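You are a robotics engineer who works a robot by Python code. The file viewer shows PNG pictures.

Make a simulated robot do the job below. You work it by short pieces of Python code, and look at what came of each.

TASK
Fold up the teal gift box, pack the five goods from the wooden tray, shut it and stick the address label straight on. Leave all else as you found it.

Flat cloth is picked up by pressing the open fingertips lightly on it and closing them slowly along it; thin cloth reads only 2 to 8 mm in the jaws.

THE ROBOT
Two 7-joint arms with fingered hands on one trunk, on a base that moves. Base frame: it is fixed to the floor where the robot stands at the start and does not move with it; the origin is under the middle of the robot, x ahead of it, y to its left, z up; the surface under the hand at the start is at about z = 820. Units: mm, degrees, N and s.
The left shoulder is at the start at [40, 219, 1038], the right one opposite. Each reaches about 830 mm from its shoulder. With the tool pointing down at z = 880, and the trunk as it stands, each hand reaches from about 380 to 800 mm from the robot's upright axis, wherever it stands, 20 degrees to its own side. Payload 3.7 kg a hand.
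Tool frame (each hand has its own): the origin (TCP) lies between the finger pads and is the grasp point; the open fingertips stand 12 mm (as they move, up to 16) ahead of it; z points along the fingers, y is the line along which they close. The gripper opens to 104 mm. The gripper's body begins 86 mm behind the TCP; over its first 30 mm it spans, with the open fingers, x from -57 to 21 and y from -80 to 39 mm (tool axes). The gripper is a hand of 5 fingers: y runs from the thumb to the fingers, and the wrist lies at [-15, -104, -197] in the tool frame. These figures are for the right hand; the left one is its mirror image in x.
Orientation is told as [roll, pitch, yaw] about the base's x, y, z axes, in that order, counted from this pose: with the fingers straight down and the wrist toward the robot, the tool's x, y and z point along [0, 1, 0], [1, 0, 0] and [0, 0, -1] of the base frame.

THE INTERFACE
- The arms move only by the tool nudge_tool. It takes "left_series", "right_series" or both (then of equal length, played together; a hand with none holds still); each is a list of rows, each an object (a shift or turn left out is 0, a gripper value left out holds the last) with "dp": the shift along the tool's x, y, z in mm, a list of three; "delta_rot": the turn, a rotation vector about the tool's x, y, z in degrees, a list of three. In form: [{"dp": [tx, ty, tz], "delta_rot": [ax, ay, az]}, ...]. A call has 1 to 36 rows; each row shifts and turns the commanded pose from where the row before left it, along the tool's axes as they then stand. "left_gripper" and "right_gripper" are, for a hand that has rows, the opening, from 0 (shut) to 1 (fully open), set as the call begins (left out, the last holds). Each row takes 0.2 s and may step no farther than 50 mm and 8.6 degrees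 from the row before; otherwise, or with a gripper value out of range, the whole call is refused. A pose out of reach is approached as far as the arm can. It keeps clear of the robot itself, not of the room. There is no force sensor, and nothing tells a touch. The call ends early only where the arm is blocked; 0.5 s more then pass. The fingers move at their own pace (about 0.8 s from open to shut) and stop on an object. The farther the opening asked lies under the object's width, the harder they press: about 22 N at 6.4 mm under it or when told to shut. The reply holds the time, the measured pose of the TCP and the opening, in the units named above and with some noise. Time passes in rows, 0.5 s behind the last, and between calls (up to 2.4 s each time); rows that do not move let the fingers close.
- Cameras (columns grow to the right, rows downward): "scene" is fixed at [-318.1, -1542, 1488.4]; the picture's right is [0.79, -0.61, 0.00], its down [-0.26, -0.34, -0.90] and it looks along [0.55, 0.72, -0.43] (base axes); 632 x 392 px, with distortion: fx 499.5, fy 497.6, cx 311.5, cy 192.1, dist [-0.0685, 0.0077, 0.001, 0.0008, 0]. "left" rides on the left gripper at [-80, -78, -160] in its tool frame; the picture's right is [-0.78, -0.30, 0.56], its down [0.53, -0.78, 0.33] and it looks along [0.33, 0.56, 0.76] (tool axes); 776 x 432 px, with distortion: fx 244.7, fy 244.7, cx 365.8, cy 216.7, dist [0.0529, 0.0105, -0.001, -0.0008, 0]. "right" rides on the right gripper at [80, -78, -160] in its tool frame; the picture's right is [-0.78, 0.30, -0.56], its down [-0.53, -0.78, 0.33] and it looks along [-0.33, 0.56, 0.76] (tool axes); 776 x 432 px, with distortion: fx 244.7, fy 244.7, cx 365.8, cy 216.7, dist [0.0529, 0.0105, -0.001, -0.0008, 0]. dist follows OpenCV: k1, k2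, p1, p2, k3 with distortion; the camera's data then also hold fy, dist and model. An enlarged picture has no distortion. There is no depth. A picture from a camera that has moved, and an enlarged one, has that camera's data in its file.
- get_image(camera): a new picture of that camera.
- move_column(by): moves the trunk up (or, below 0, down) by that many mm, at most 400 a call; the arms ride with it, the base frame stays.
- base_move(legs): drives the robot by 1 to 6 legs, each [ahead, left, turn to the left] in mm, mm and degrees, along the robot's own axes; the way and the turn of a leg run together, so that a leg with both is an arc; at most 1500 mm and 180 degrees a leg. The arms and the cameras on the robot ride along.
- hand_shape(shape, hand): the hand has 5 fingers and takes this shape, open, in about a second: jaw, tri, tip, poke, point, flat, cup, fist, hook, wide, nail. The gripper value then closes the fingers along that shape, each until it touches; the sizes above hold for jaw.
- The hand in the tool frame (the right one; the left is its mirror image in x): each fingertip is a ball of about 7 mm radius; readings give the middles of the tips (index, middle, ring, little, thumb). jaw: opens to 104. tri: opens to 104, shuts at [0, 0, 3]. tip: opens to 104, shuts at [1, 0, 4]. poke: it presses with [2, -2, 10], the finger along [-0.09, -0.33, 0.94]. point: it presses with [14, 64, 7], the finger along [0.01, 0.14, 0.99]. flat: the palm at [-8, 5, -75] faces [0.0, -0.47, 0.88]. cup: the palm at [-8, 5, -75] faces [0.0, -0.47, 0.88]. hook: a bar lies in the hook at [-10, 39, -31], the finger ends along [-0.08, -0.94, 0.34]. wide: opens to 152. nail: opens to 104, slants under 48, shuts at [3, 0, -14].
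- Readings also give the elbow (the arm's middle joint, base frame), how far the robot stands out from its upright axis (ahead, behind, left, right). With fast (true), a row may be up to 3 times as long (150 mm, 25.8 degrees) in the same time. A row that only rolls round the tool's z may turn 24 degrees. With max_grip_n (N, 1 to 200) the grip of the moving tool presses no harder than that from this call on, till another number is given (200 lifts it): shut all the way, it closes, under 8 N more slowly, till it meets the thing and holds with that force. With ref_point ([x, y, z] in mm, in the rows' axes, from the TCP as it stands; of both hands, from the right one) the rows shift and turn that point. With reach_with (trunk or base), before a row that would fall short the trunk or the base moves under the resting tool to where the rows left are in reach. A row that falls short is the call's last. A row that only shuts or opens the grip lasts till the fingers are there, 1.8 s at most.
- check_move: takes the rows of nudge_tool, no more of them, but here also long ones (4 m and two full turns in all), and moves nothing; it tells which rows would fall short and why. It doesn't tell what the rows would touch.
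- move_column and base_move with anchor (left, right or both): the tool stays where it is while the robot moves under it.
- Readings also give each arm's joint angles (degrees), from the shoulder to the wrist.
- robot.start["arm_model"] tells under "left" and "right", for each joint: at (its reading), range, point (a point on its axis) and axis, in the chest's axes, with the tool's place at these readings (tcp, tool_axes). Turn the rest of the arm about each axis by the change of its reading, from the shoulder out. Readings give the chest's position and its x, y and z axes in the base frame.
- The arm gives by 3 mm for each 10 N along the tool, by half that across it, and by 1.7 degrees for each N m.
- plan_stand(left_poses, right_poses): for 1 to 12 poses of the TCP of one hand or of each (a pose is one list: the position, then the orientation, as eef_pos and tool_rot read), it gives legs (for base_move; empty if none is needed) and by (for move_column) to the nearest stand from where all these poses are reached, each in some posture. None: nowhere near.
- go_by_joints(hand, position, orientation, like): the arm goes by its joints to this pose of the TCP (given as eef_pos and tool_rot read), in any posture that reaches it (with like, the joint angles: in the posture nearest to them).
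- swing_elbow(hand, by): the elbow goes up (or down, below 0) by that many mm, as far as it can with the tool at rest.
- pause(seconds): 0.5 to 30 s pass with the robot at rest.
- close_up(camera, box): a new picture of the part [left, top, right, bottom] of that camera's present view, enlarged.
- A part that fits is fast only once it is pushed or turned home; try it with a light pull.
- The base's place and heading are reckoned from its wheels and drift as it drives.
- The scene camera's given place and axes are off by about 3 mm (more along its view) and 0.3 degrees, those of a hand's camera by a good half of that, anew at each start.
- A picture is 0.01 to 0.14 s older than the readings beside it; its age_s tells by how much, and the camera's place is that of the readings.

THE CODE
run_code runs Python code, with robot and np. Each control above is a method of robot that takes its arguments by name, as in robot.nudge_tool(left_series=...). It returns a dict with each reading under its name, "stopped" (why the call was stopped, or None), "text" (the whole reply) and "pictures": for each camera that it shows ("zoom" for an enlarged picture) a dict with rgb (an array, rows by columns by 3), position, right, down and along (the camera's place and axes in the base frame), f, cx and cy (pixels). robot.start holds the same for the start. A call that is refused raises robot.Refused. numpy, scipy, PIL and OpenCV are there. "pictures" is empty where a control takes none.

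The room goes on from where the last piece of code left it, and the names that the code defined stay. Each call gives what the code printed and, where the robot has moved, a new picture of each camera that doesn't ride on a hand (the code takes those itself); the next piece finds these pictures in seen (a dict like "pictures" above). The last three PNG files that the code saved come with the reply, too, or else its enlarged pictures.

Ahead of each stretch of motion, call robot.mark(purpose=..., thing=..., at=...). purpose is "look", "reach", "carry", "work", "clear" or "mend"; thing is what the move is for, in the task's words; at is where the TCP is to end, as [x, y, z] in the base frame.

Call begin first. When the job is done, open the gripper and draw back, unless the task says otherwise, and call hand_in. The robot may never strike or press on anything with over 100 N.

Request:
begin()

```text
The code runs in /workdir/runs/start0.
t: 0.0
left_eef_pos: [535.4, -45.5, 1062.1]
left_tool_rot: [0.2, 0.1, 0.0]
left_width: 103.8
left_shape: jaw
left_fingertips: [[-6.3, 57.4, 3.0], [11.0, 58.4, 3.4], [28.0, 60.1, 0.0], [43.4, 56.3, -18.1], [-0.1, -59.0, 2.5]]
left_joint angles: [106.3, 3.9, -69.6, 73.6, 64.5, -101.1, 63.5]
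left_elbow: [340.6, 221.5, 1133.4]
right_eef_pos: [321.0, -495.2, 1058.4]
right_tool_rot: [0.0, 0.1, 0.0]
right_width: 103.6
right_shape: jaw
right_fingertips: [[5.4, 57.8, 3.3], [-11.2, 58.9, 3.9], [-27.5, 59.1, 0.0], [-42.4, 57.3, -18.9], [0.4, -59.6, 2.2]]
right_joint angles: [18.1, 80.7, 40.4, 105.1, 86.6, -112.7, 9.7]
right_elbow: [62.5, -532.8, 1005.5]
trunk travel left (down, up): [-275.0, 196.0]
robot x, y, heading: [4.3, -2.5, -0.2]
stands out: [612.0, 409.0, 291.0, 596.0]
chest position: [0.6, -2.5, 1036.8]
chest axes: [[1.0, 0.0, -0.001], [0.0, 1.0, 0.0024], [0.001, -0.0024, 1.0]]
at 0 s; pictures: scene
```

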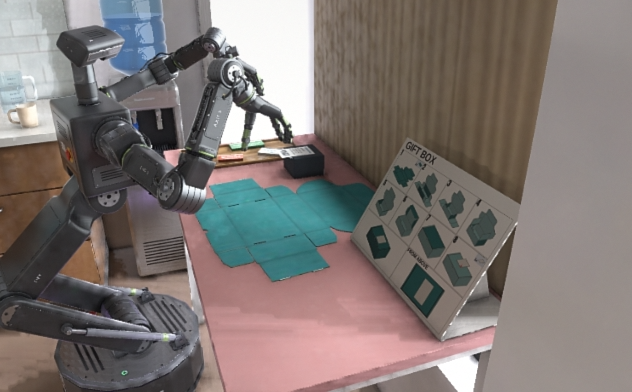

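```python
from PIL import Image
import json
print({k:v for k,v in robot.start.items() if k not in ('pictures','text')})
def sv(p,name): Image.fromarray(p['rgb']).save(name)
for c in ['left','right']:
    r=robot.get_image(camera=c)
    p=r['pictures'][c]; sv(p,f'{c}0.png')
    print({k:v for k,v in p.items() if k!='rgb'})
r=robot.close_up(camera='scene',box=[345,130,525,345])
p=r['pictures']['zoom']; print(p['rgb'].shape,{k:v for k,v in p.items() if k!='rgb'}); sv(p,'card.png')
```

```text
{'stopped': None, 't': 0.0, 'left_eef_pos': [535.4, -45.5, 1062.1], 'left_tool_rot': [0.2, 0.1, 0.0], 'left_width': 103.8, 'left_shape': 'jaw', 'left_fingertips': [[-6.3, 57.4, 3.0], [11.0, 58.4, 3.4], [28.0, 60.1, 0.0], [43.4, 56.3, -18.1], [-0.1, -59.0, 2.5]], 'left_joint angles': [106.3, 3.9, -69.6, 73.6, 64.5, -101.1, 63.5], 'left_elbow': [340.6, 221.5, 1133.4], 'right_eef_pos': [321.0, -495.2, 1058.4], 'right_tool_rot': [0.0, 0.1, 0.0], 'right_width': 103.6, 'right_shape': 'jaw', 'right_fingertips': [[5.4, 57.8, 3.3], [-11.2, 58.9, 3.9], [-27.5, 59.1, 0.0], [-42.4, 57.3, -18.9], [0.4, -59.6, 2.2]], 'right_joint angles': [18.1, 80.7, 40.4, 105.1, 86.6, -112.7, 9.7], 'right_elbow': [62.5, -532.8, 1005.5], 'trunk travel left (down, up)': [-275.0, 196.0], 'robot x, y, heading': [4.3, -2.5, -0.2], 'stands out': [612.0, 409.0, 291.0, 596.0], 'chest position': [0.6, -2.5, 1036.8], 'chest axes': [[1.0, 0.0, -0.001], [0.0, 1.0, 0.0024], [0.001, -0.0024, 1.0]], 'arm_model': {'left': {'at': [106.34, 3.91, -69.58, 73.63, 64.47, -101.05, 63.54], 'range': [[-66.0, 170.0], [-23.0, 147.0], [-147.0, 147.0], [2.0, 144.0], [-164.0, 164.0], [-115.0, 115.0], [-172.0, 172.0]], 'point': [[39.0, 153.2, 0.3], [39.0, 221.7, 0.1], [130.1, 228.2, 26.9], [341.8, 224.9, 96.5], [382.4, 149.3, 139.2], [429.0, -25.3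, 222.8], [462.1, -25.4, 178.9]], 'axis': [[0.0, -1.0, 0.0024], [-0.2823, 0.0023, 0.9593], [-0.9571, -0.0689, -0.2814], [0.2874, -0.3503, -0.8915], [-0.2341, 0.8768, -0.42], [-0.7142, -0.4482, -0.5376], [-0.6025, 0.0028, 0.7981]], 'slides': [False, False, False, False, False, False, False], 'tcp': [533.6, -41.0, 25.7], 'tool_axes': [[-0.0007, 1.0, -0.004], [1.0, 0.0007, 0.0009], [0.0009, -0.004, -1.0]]}, 'right': {'at': [18.07, 80.71, 40.44, 105.14, 86.55, -112.72, 9.69], 'range': [[-66.0, 170.0], [-23.0, 147.0], [-147.0, 147.0], [2.0, 144.0], [-164.0, 164.0], [-115.0, 115.0], [-172.0, 172.0]], 'point': [[39.0, -148.1, 1.0], [39.0, -216.6, 1.2], [43.8, -310.5, -13.2], [65.4, -531.8, -29.8], [115.3, -536.5, 51.8], [213.4, -504.9, 222.1], [246.6, -505.1, 178.2]], 'axis': [[0.0, -1.0, 0.0024], [-0.9504, -0.0008, -0.311], [0.0502, -0.9873, -0.151], [-0.8501, -0.1216, 0.5124], [0.4929, 0.1587, 0.8555], [0.1339, -0.9853, 0.1056], [0.6026, -0.0036, -0.7981]], 'slides': [False, False, False, False, False, False, False], 'tcp': [318.1, -490.8, 24.9], 'tool_axes': [[0.0004, 1.0, -0.0042], [1.0, -0.0004, 0.001], [0.0009, -0.0042, -1.0]]}}}
{'position': array([ 457.9, -125.8, 1221. ]), 'right': array([-0.296 , -0.7753, -0.558 ]), 'down': array([-0.7778,  0.5347, -0.3302]), 'along': array([ 0.5543,  0.3362, -0.7613]), 'f': 244.7, 'cx': 365.8, 'cy': 216.7, 'fy': 244.7, 'dist': array([ 0.0529,  0.0105, -0.001 , -0.0008,  0.    ]), 'model': 'radial', 'age_s': 0.132}
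{'position': array([ 242.7, -415.7, 1219.4]), 'right': array([ 0.2949, -0.7762,  0.5573]), 'down': array([-0.7776, -0.5339, -0.3322]), 'along': array([ 0.5554, -0.3353, -0.761 ]), 'f': 244.7, 'cx': 365.8, 'cy': 216.7, 'fy': 244.7, 'dist': array([ 0.0529,  0.0105, -0.001 , -0.0008,  0.    ]), 'model': 'radial', 'age_s': 0.135}
(389, 632, 3) {'position': array([ -318.1, -1542. ,  1488.4]), 'right': array([ 0.7939, -0.6081,  0.    ]), 'down': array([-0.2588, -0.3379, -0.9049]), 'along': array([ 0.5502,  0.7184, -0.4257]), 'f': 886.7, 'cx': 93.3, 'cy': 112.2, 'age_s': 0.106}
at 0 s; pictures: left0.png, right0.png, card.png
```

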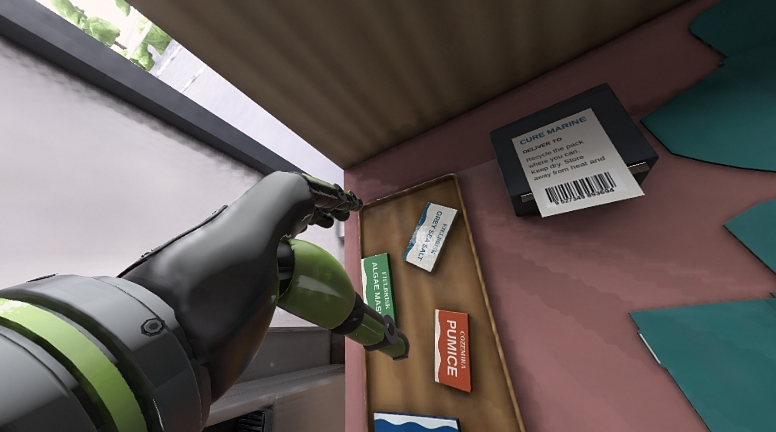

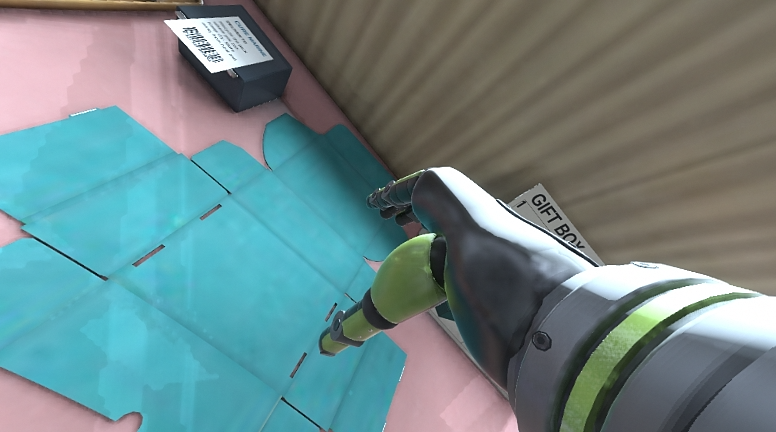

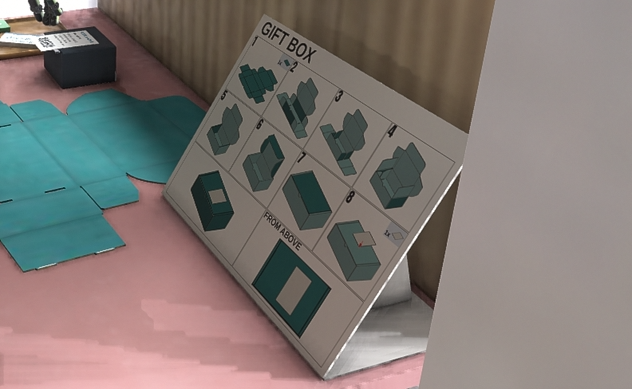

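```python
def zoom(cam,box,name):
    r=robot.close_up(camera=cam,box=box); p=r['pictures']['zoom']; sv(p,name); return p
z1=zoom('scene',[385,150,485,215],'z1.png')
z2=zoom('scene',[360,185,470,265],'z2.png')
z3=zoom('scene',[385,215,500,325],'z3.png')
```

```text
at 0 s; pictures: z1.png, z2.png, z3.png
```

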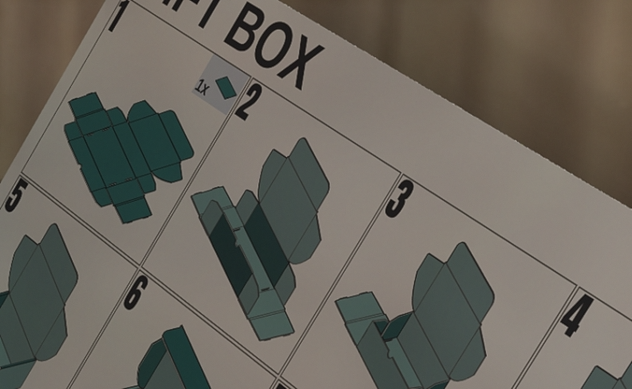

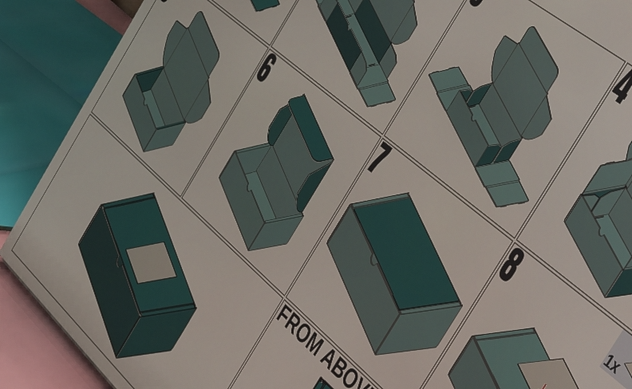

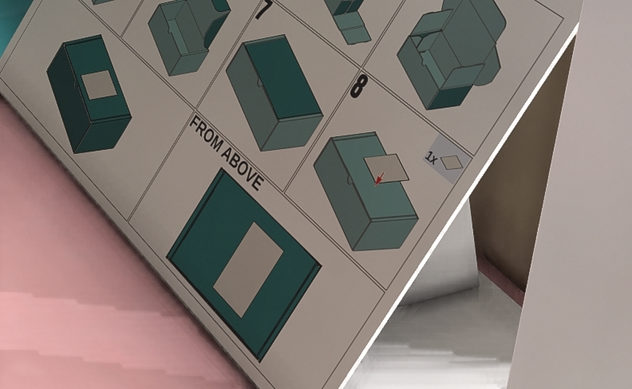

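```python
import cv2
from scipy.spatial.transform import Rotation as Rot
def proj(p,X):
    X=np.asarray(X,float); d=X-np.asarray(p['position'])
    x=d@np.asarray(p['right']); y=d@np.asarray(p['down']); z=d@np.asarray(p['along'])
    a=x/z;b=y/z
    if 'dist' in p and p['dist'] is not None:
        k1,k2,p1,p2,k3=p['dist']; r2=a*a+b*b; rad=1+k1*r2+k2*r2**2+k3*r2**3
        a,b=a*rad+2*p1*a*b+p2*(r2+2*a*a), b*rad+p1*(r2+2*b*b)+2*p2*a*b
    return np.stack([p['f']*a+p['cx'],p.get('fy',p['f'])*b+p['cy']],-1)
def ray(p,u,v):
    a=(u-p['cx'])/p['f']; b=(v-p['cy'])/p.get('fy',p['f'])
    if 'dist' in p and p['dist'] is not None:
        K=np.array([[p['f'],0,p['cx']],[0,p.get('fy',p['f']),p['cy']],[0,0,1.]])
        a,b=cv2.undistortPointsIter(np.array([[[u,v]]],float),K,np.array(p['dist'],float),None,None,(3,50,1e-9))[0,0]
    d=a*np.asarray(p['right'])+b*np.asarray(p['down'])+np.asarray(p['along'])
    return np.asarray(p['position'],float),d/np.linalg.norm(d)
def onz(p,u,v,z=820):
    o,d=ray(p,u,v); return o+d*(z-o[2])/d[2]
def tri(*obs):
    A=np.zeros((3,3));b=np.zeros(3);R=[]
    for p,u,v in obs:
        o,d=ray(p,u,v);M=np.eye(3)-np.outer(d,d);A+=M;b+=M@o;R.append((o,M))
    X=np.linalg.solve(A,b)
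    return X.round(1),[round(float(np.linalg.norm(M@(X-o))),1) for o,M in R]
def warp(p,O,U,V,nu,nv):
    uu,vv=np.meshgrid(np.arange(nu),np.arange(nv))
    X=np.asarray(O)+uu[...,None]*np.asarray(U)+vv[...,None]*np.asarray(V)
    q=proj(p,X).astype(np.float32)
    ok=((X-np.asarray(p['position']))@np.asarray(p['along'])>1)&(q[...,0]>=0)&(q[...,1]>=0)&(q[...,0]<p['rgb'].shape[1]-1)&(q[...,1]<p['rgb'].shape[0]-1)
    im=cv2.remap(p['rgb'],q[...,0],q[...,1],cv2.INTER_CUBIC); im[~ok]=0
    return im,ok
cardp=robot.close_up(camera='scene',box=[345,130,525,345])['pictures']['zoom']
BL=onz(cardp,160,196);BR=onz(cardp,323,377);print(BL,BR)
# top-left: perpendicular to the bottom edge
e=(BR-BL)/np.linalg.norm(BR-BL)
o,d=ray(cardp,263,15); TL=o+d*((BL-o)@e)/(d@e); print(TL)
v=(BL-TL);H=np.linalg.norm(v);v/=H;W=np.linalg.norm(BR-BL);print(W,H)
s=0.28
out=np.zeros((int(H/s),int(W/s),3),np.uint8)
for y in range(130,340,50):
    for x in range(345,520,85):
        p=robot.close_up(camera='scene',box=[x-8,y-6,x+93,y+57])['pictures']['zoom']
        im,ok=warp(p,TL,e*s,v*s,out.shape[1],out.shape[0]); out[ok]=im[ok]
out=np.clip((out/255.)**0.7*330,0,255).astype(np.uint8)
Image.fromarray(out).save('cardrect.png')
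```

```text
[ 447.36676849 -704.28013721  820.        ] [  333.6250539  -1100.23619504   820.        ]
[ 592.00346452 -745.82824709 1081.62449877]
411.96890340177384 301.8168279393916
at 0 s; pictures: cardrect.png
```

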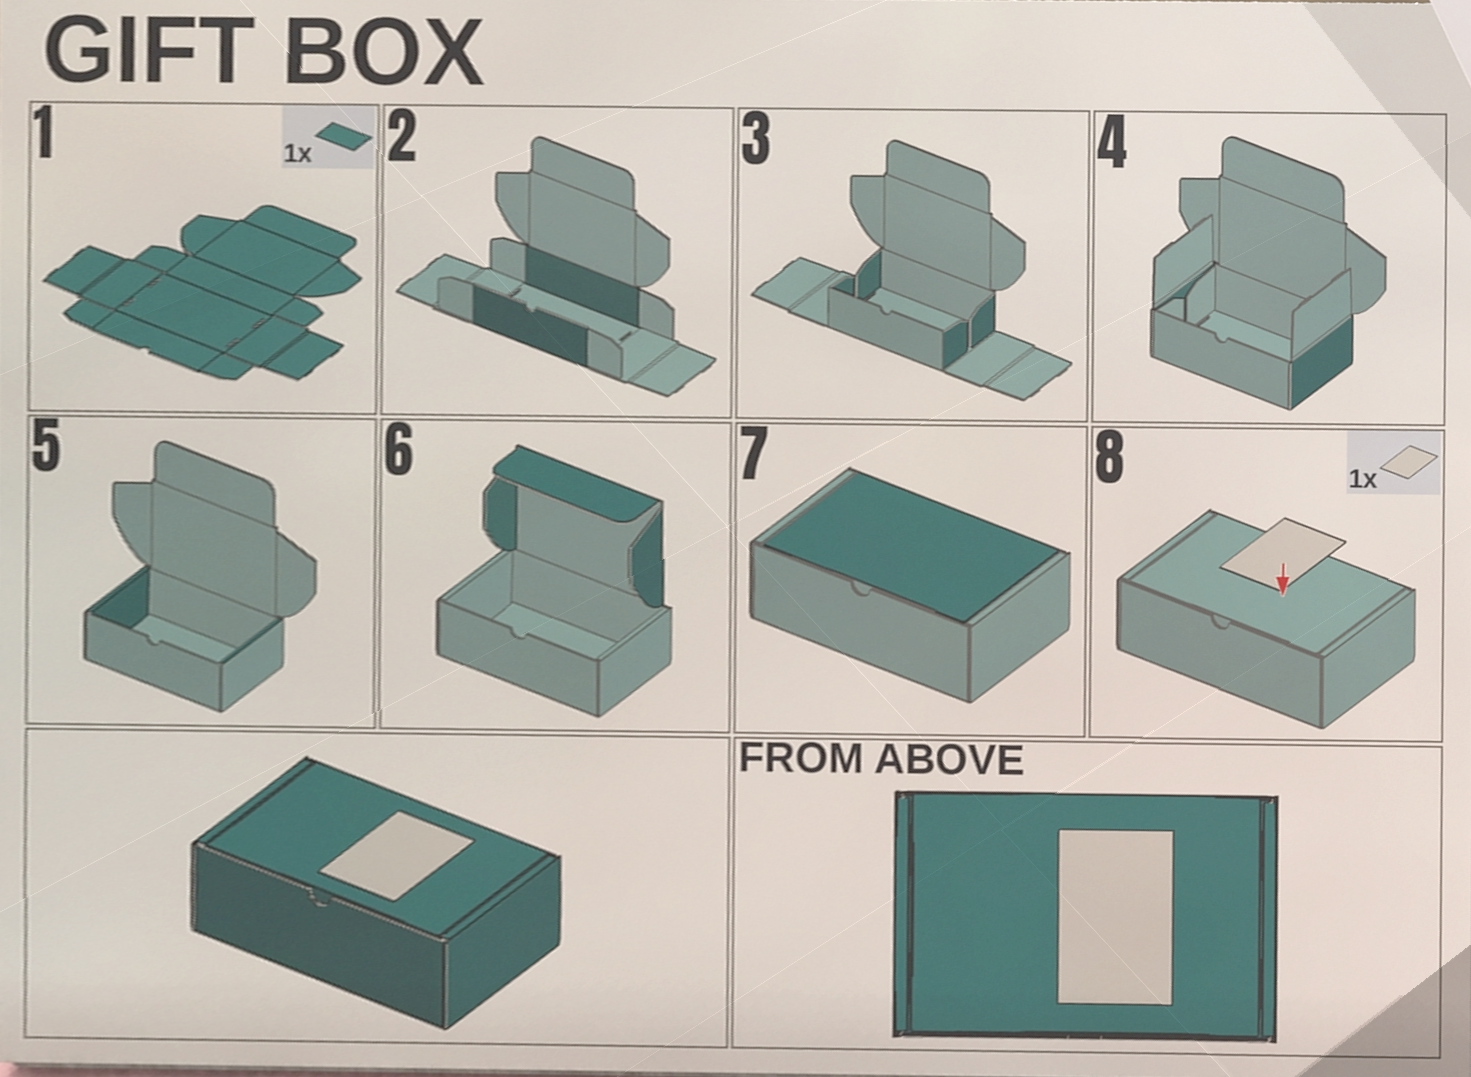

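```python
from PIL import ImageDraw
def mosaic(cam,boxes):
    return [robot.close_up(camera=cam,box=list(b))['pictures']['zoom'] for b in boxes]
def top(ps,x0,x1,y0,y1,s=0.6,z=820,name=None,grid=50,gain=1.0):
    nu=int((y1-y0)/s);nv=int((x1-x0)/s)
    out=np.zeros((nv,nu,3),np.uint8)
    for p in ps:
        im,ok=warp(p,[x1,y1,z],[0,-s,0],[-s,0,0],nu,nv); out[ok]=im[ok]
    out=np.clip(out*gain,0,255).astype(np.uint8)
    I=Image.fromarray(out);D=ImageDraw.Draw(I)
    if grid:
        for x in range(int(np.ceil(x0/grid))*grid,int(x1),grid):
            for y in range(int(np.ceil(y0/grid))*grid,int(y1),grid):
                u=(y1-y)/s;v=(x1-x)/s; D.line([u-3,v,u+3,v],fill='yellow');D.line([u,v-3,u,v+3],fill='yellow')
            D.text((2,(x1-x)/s-5),str(x),fill='white')
        for y in range(int(np.ceil(y0/grid))*grid,int(y1),grid): D.text(((y1-y)/s-10,2),str(y),fill='white')
    if name:I.save(name)
    return I
S0=mosaic('scene',[(x-6,y-5,x+99,y+60) for y in range(125,300,50) for x in range(160,400,85)])
top(S0,150,850,-900,300,s=0.8,name='topS.png',gain=1.2)
R0=mosaic('right',[(x-8,y-8,x+200,y+116) for y in range(8,420,100) for x in range(8,500,180)])
top(R0,150,850,-900,300,s=0.8,name='topR.png')
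L0=mosaic('left',[(x-8,y-8,x+200,y+116) for y in range(8,420,100) for x in (320,450,576)])
top(L0,150,850,-900,300,s=0.8,name='topL.png',gain=1.4)
```

```text
Traceback (most recent call last):
  File "code4", line 22, in <module>
    R0=mosaic('right',[(x-8,y-8,x+200,y+116) for y in range(8,420,100) for x in range(8,500,180)])
  File "code4", line 4, in mosaic
    return [robot.close_up(camera=cam,box=list(b))['pictures']['zoom'] for b in boxes]
            ~~~~~~~~~~~~~~^^^^^^^^^^^^^^^^^^^^^^^^
Refused: 524 is not a number from 0 to 432
at 0 s; pictures: topS.png
```

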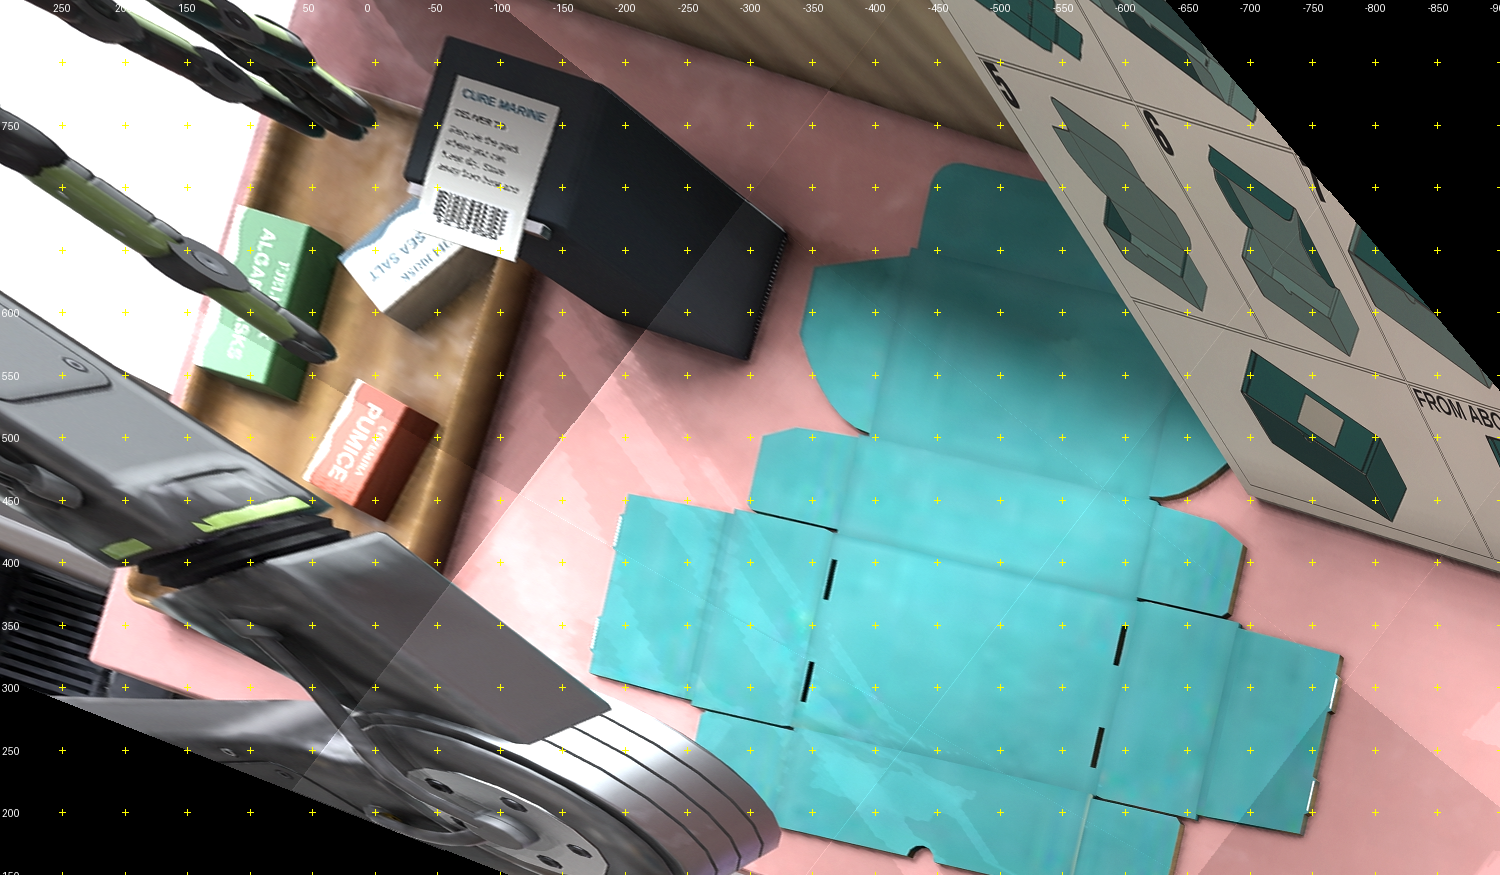

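```python
def hm(cam,xs=(8,190,372,560),ys=(8,110,212,316)):
    return mosaic(cam,[(x-8,y-8,min(776,x+200),y+116) for y in ys for x in xs])
R0=hm('right');L0=hm('left')
top(R0,50,850,-900,300,s=0.8,name='topR.png')
top(L0,50,850,-900,300,s=0.8,name='topL.png',gain=1.4)
S0=mosaic('scene',[(x-6,y-5,x+99,y+60) for y in range(125,330,50) for x in range(130,400,85)])
_=top(S0,0,850,-1000,300,s=0.9,name='topS.png',gain=1.0)
```

```text
at 0 s; pictures: topR.png, topL.png, topS.png
```

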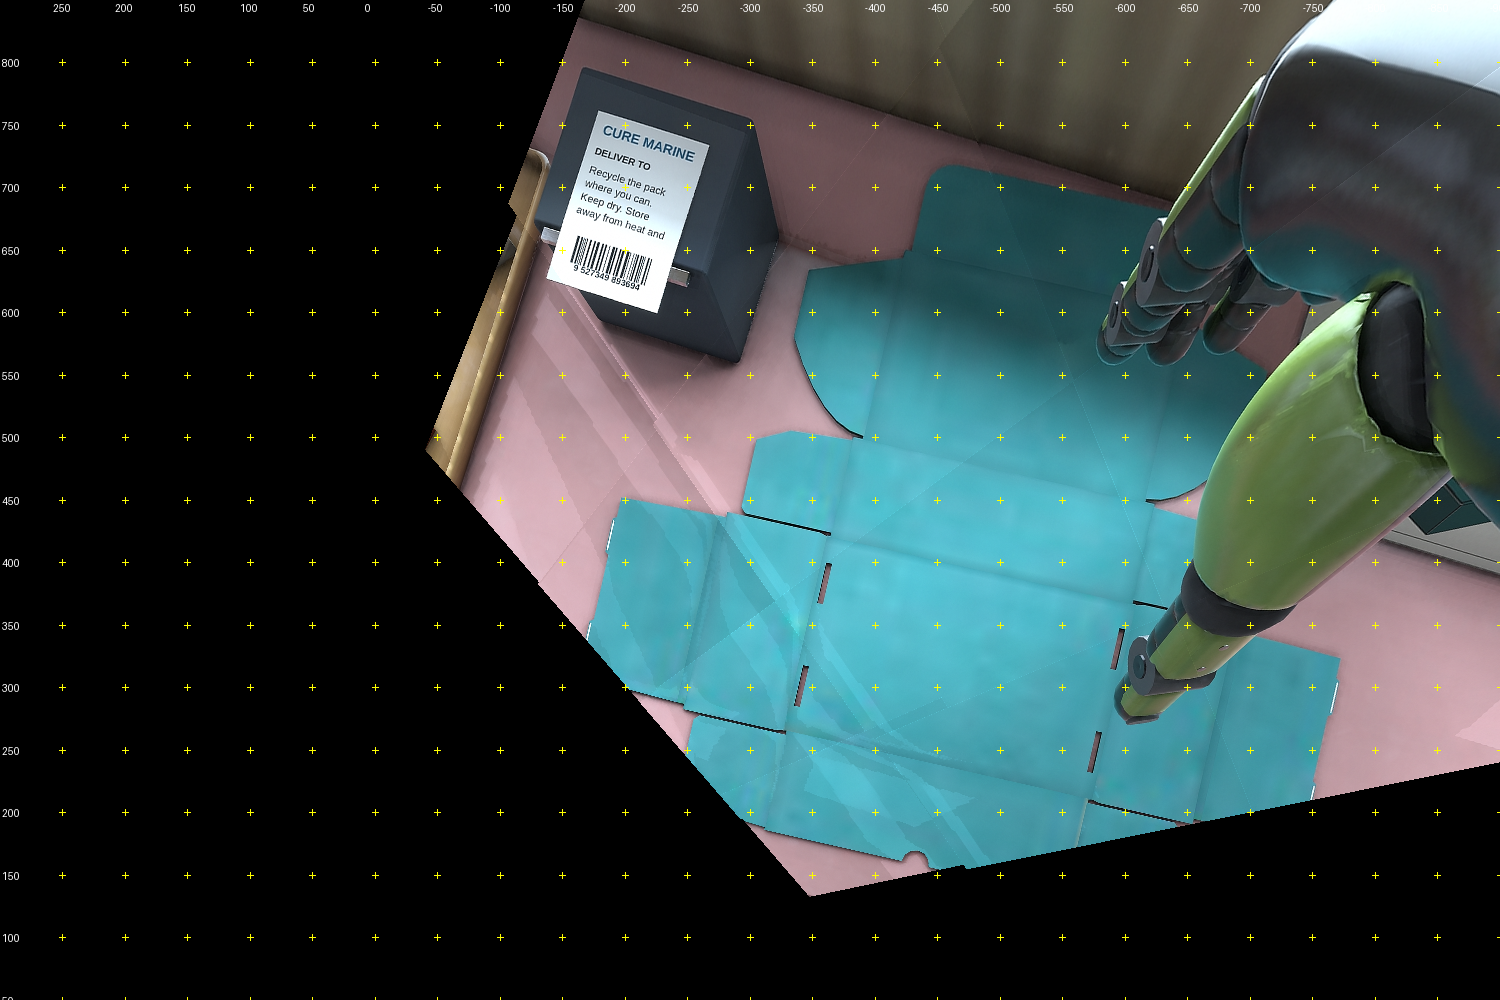

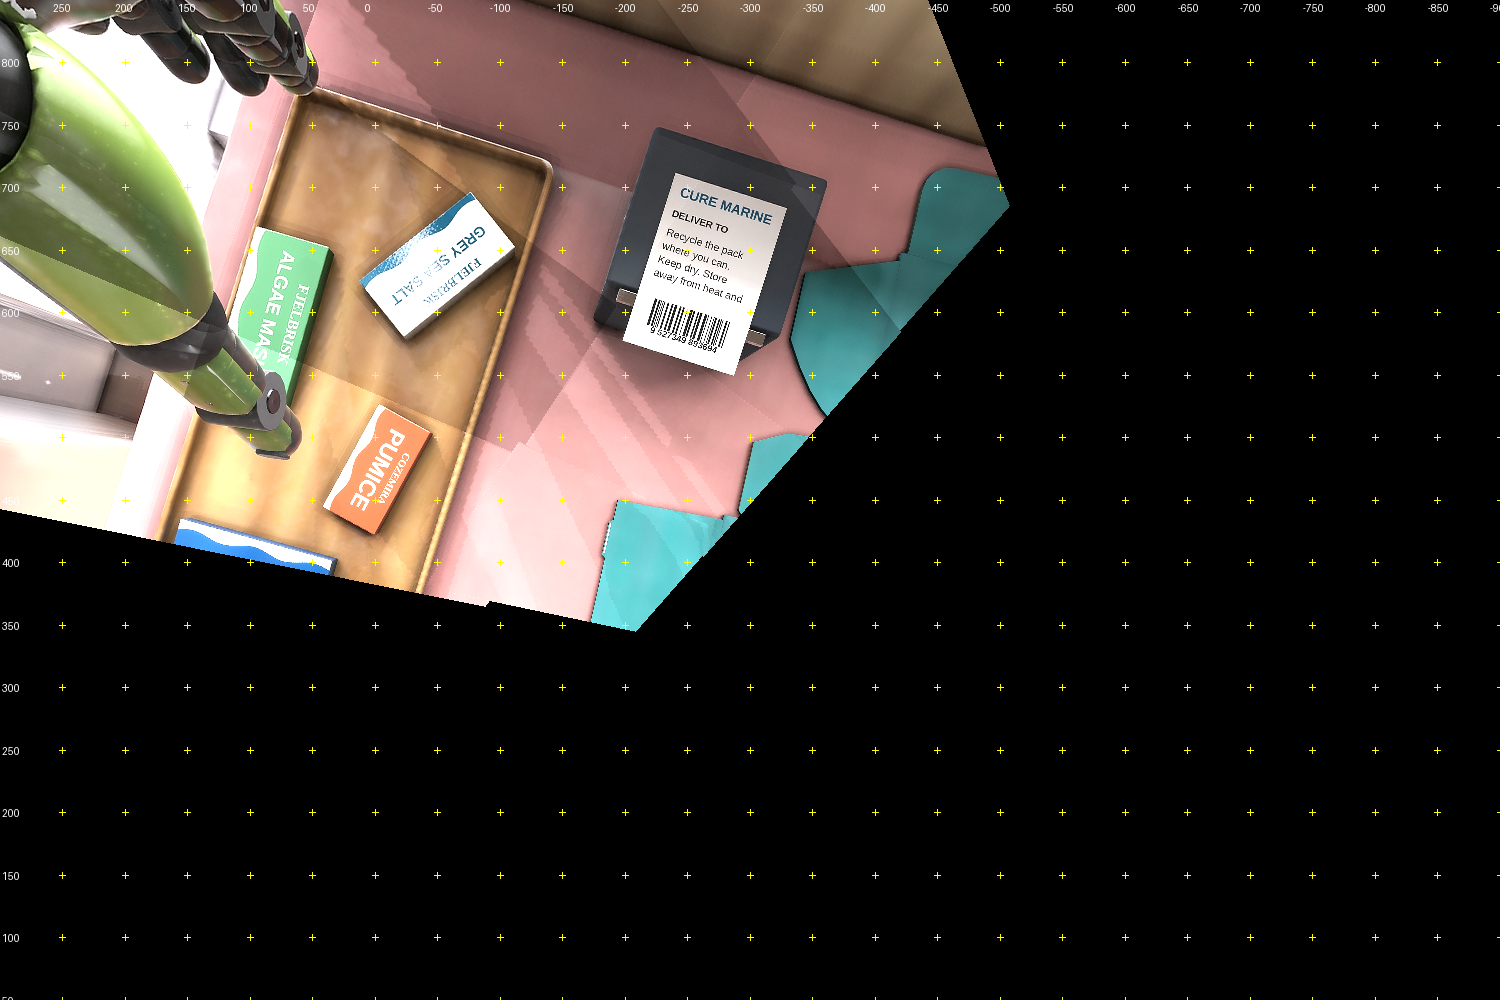

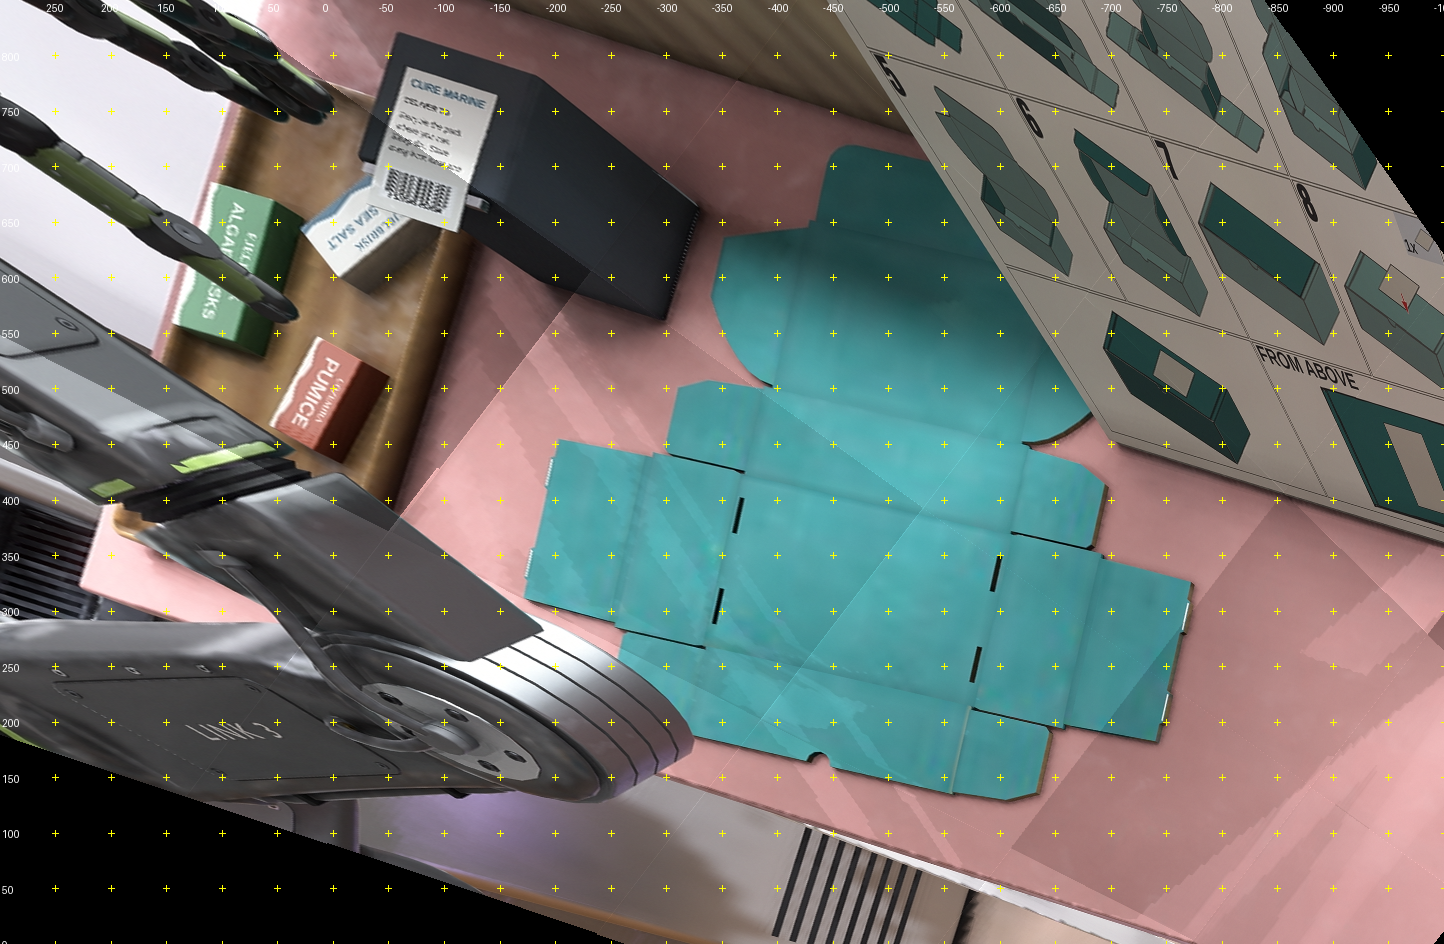

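```python
z1=zoom('scene',[235,235,340,290],'z1.png')
z2=zoom('scene',[280,195,385,260],'z2.png')
z3=zoom('scene',[180,170,285,275],'z3.png')
```

```text
at 0 s; pictures: z1.png, z2.png, z3.png
```

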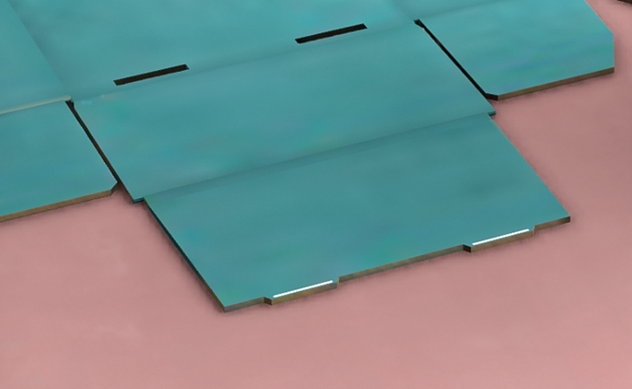

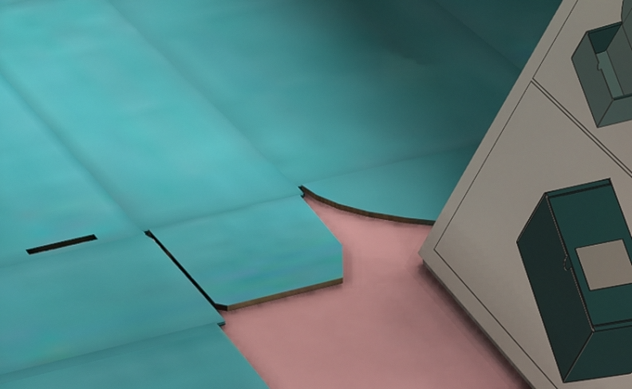

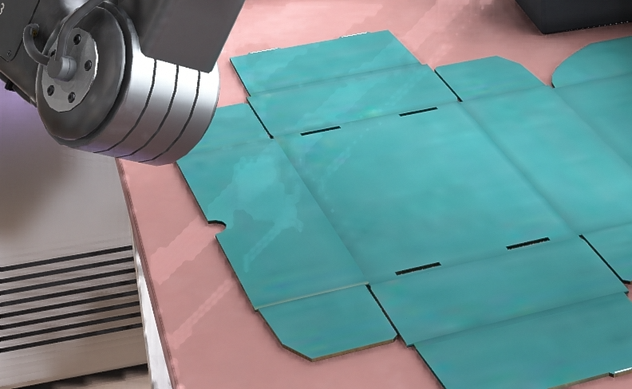

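```python
z1=zoom('scene',[0,200,330,392],'z1.png')
z2=zoom('scene',[195,45,335,185],'z2.png')
z3=zoom('scene',[320,280,560,392],'z3.png')
```

```text
at 0 s; pictures: z1.png, z2.png, z3.png
```

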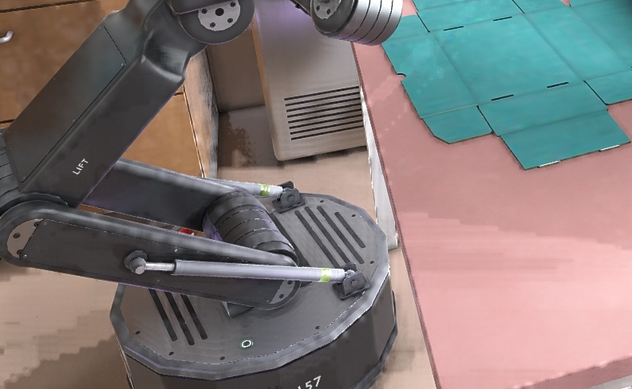

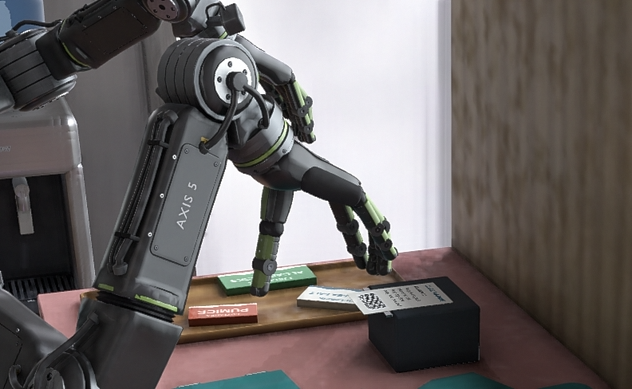

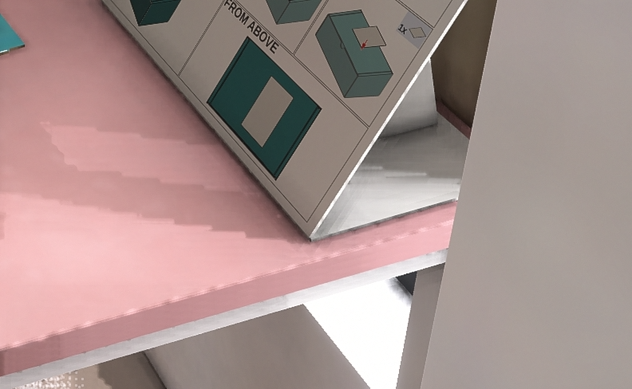

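```python
def Rz(a):
    a=np.radians(a);return np.array([[np.cos(a),-np.sin(a),0],[np.sin(a),np.cos(a),0],[0,0,1]])
def topf(ps,C,yaw,x0,x1,y0,y1,s=0.5,z=823,name=None,grid=20,gain=1.0,gamma=1.0):
    nu=int((y1-y0)/s);nv=int((x1-x0)/s);R=Rz(yaw)
    out=np.zeros((nv,nu,3),np.uint8)
    O=np.array([C[0],C[1],z])+R@[x1,y1,0]
    for p in ps:
        im,ok=warp(p,O,R@[0,-s,0],R@[-s,0,0],nu,nv); out[ok]=im[ok]
    out=np.clip((out/255.)**gamma*255*gain,0,255).astype(np.uint8)
    I=Image.fromarray(out);D=ImageDraw.Draw(I)
    if grid:
        for x in range(int(np.ceil(x0/grid))*grid,int(x1),grid):
            for y in range(int(np.ceil(y0/grid))*grid,int(y1),grid):
                u=(y1-y)/s;v=(x1-x)/s; c='red' if x%100==0 and y%100==0 else 'yellow'
                D.line([u-1,v,u+1,v],fill=c);D.line([u,v-1,u,v+1],fill=c)
            D.text((2,(x1-x)/s-5),str(x),fill='white')
        for y in range(int(np.ceil(y0/grid))*grid,int(y1),grid): D.text(((y1-y)/s-10,2),str(y),fill='white')
    if name:I.save(name)
    return I
C0=np.array([315.5,-467.5]);YAW0=-12.9
_=topf(R0,C0,YAW0,-240,440,-340,340,s=0.5,name='a.png')
_=topf(S0,C0,YAW0,-240,440,-340,340,s=0.5,name='b.png')
```

```text
at 0 s; pictures: a.png, b.png
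```

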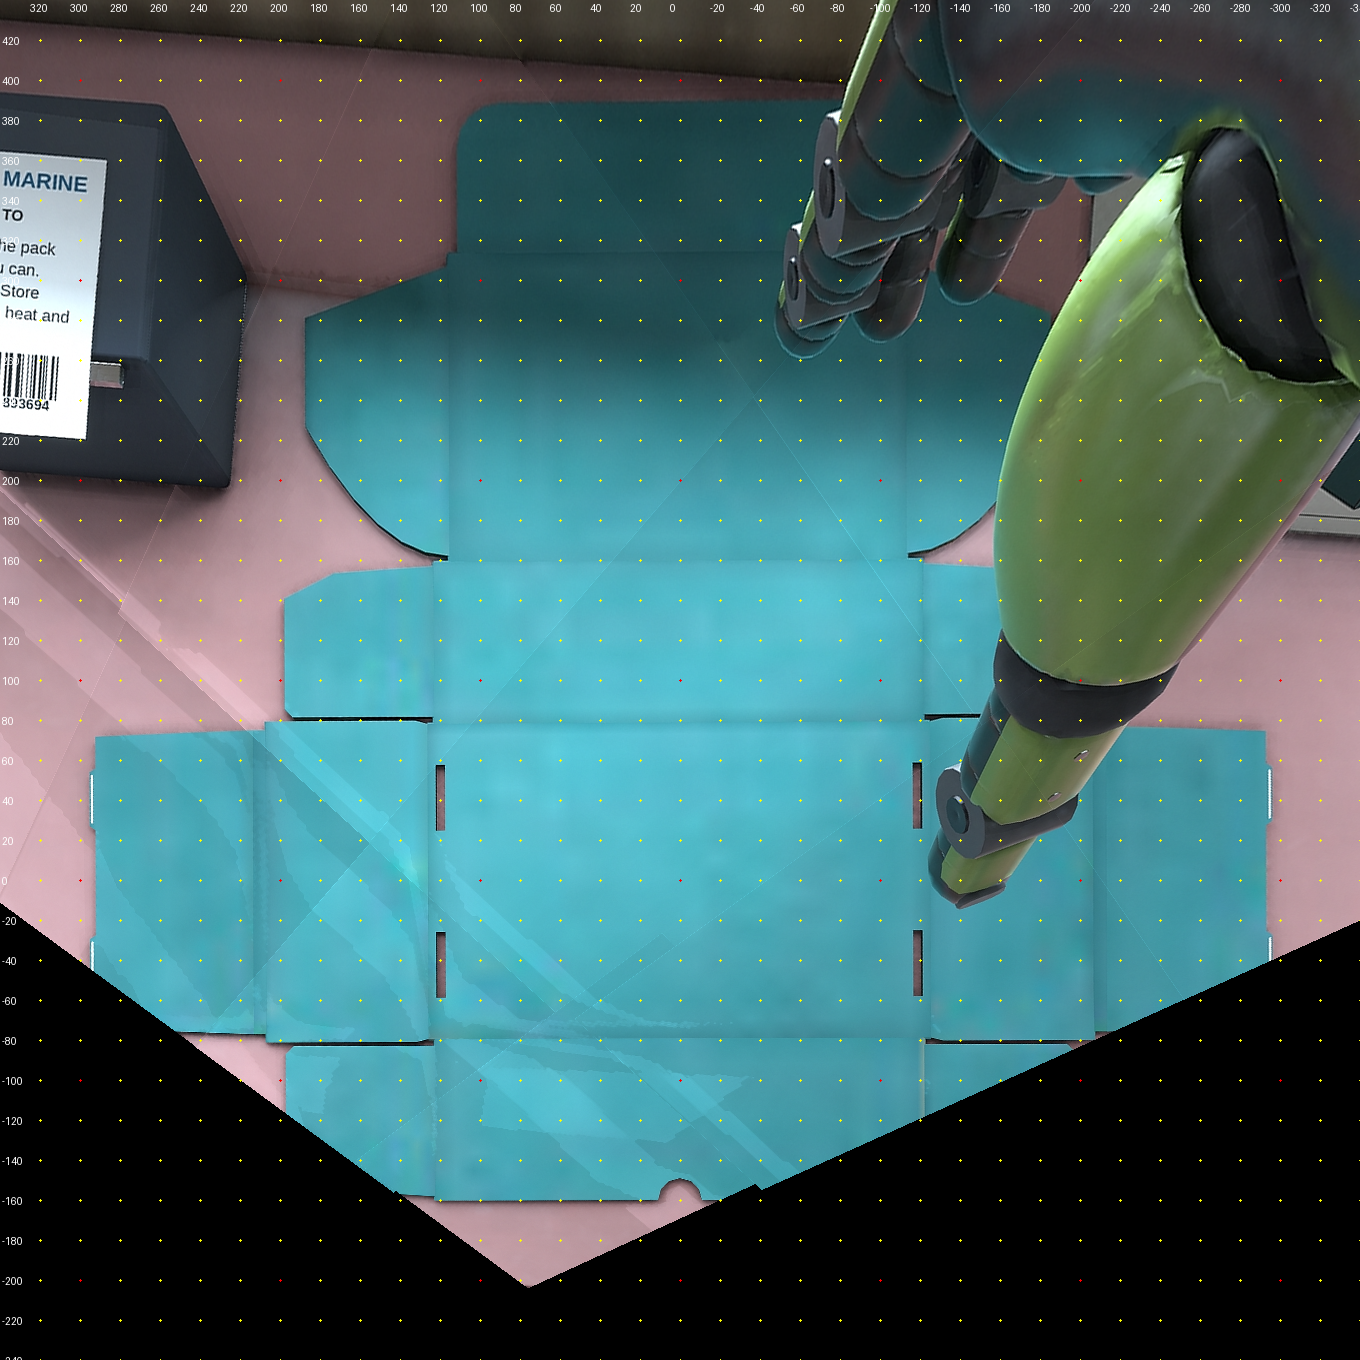

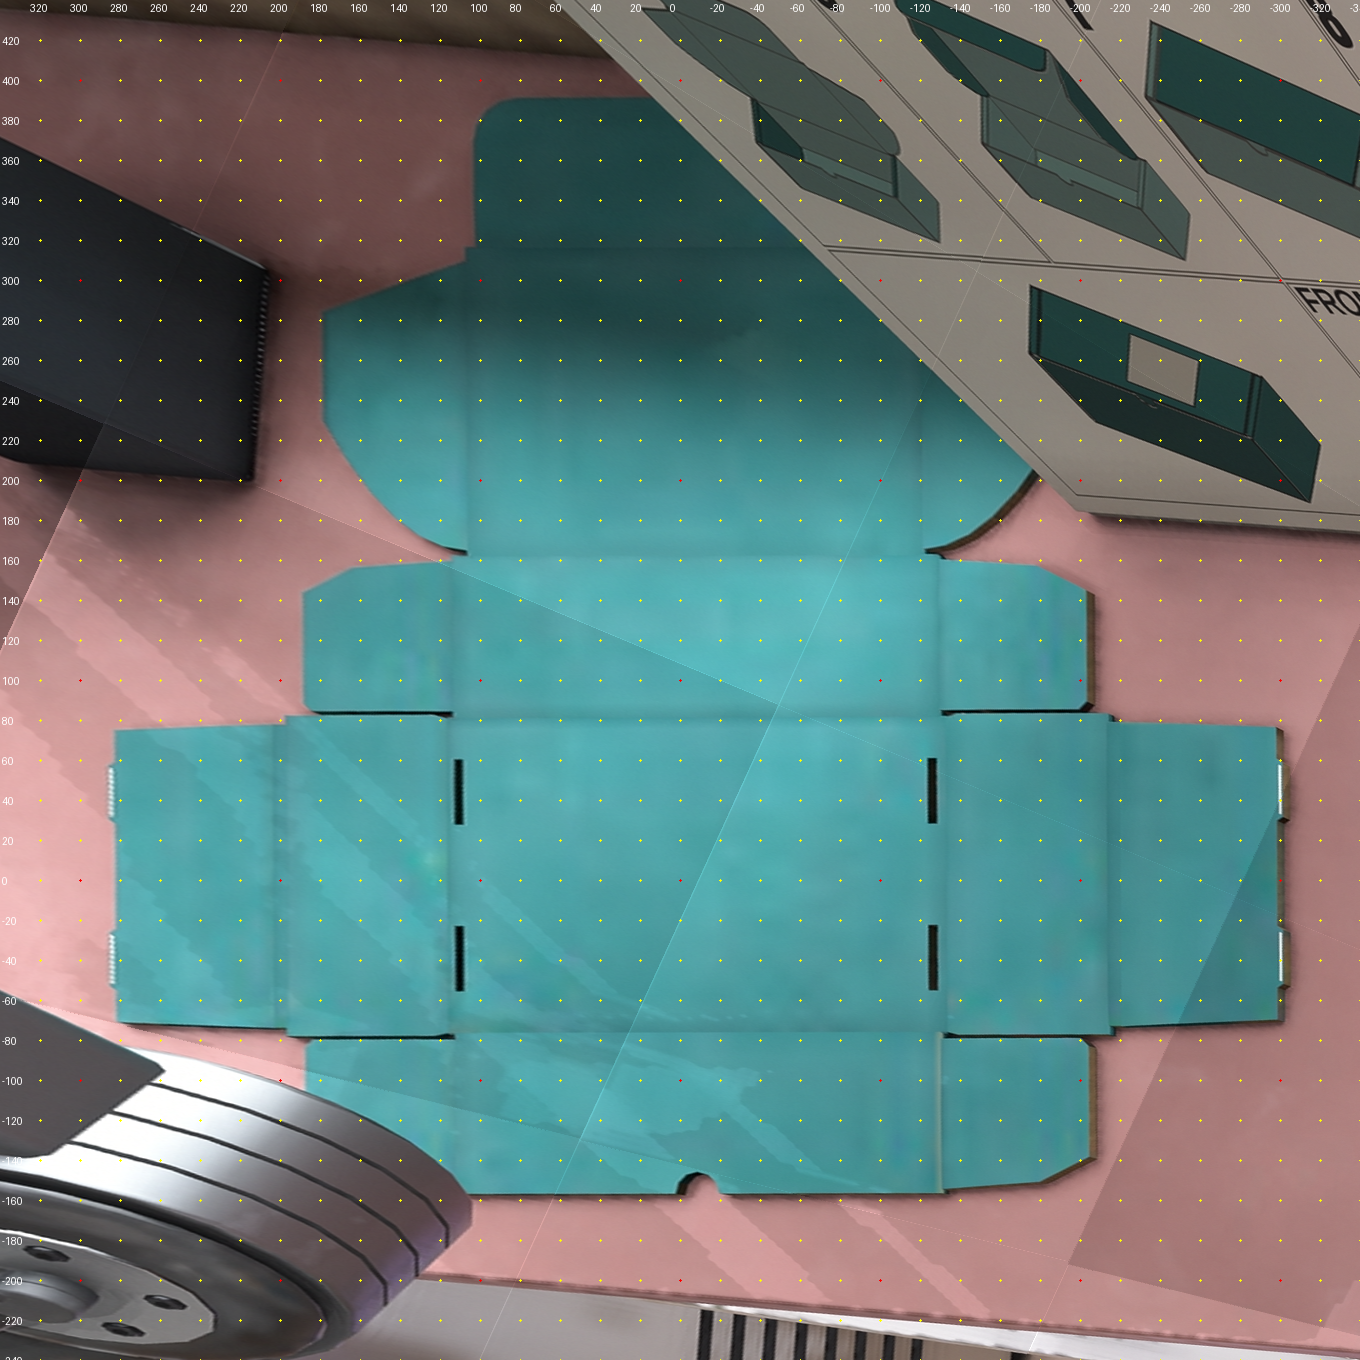

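```python
z1=zoom('right',[290,290,420,375],'z1.png')
z2=zoom('right',[340,160,470,240],'z2.png')
z3=zoom('scene',[225,95,305,155],'z3.png')
print([m for m in dir(robot) if not m.startswith('_')])
```

```text
['Refused', 'start']
at 0 s; pictures: z1.png, z2.png, z3.png
```

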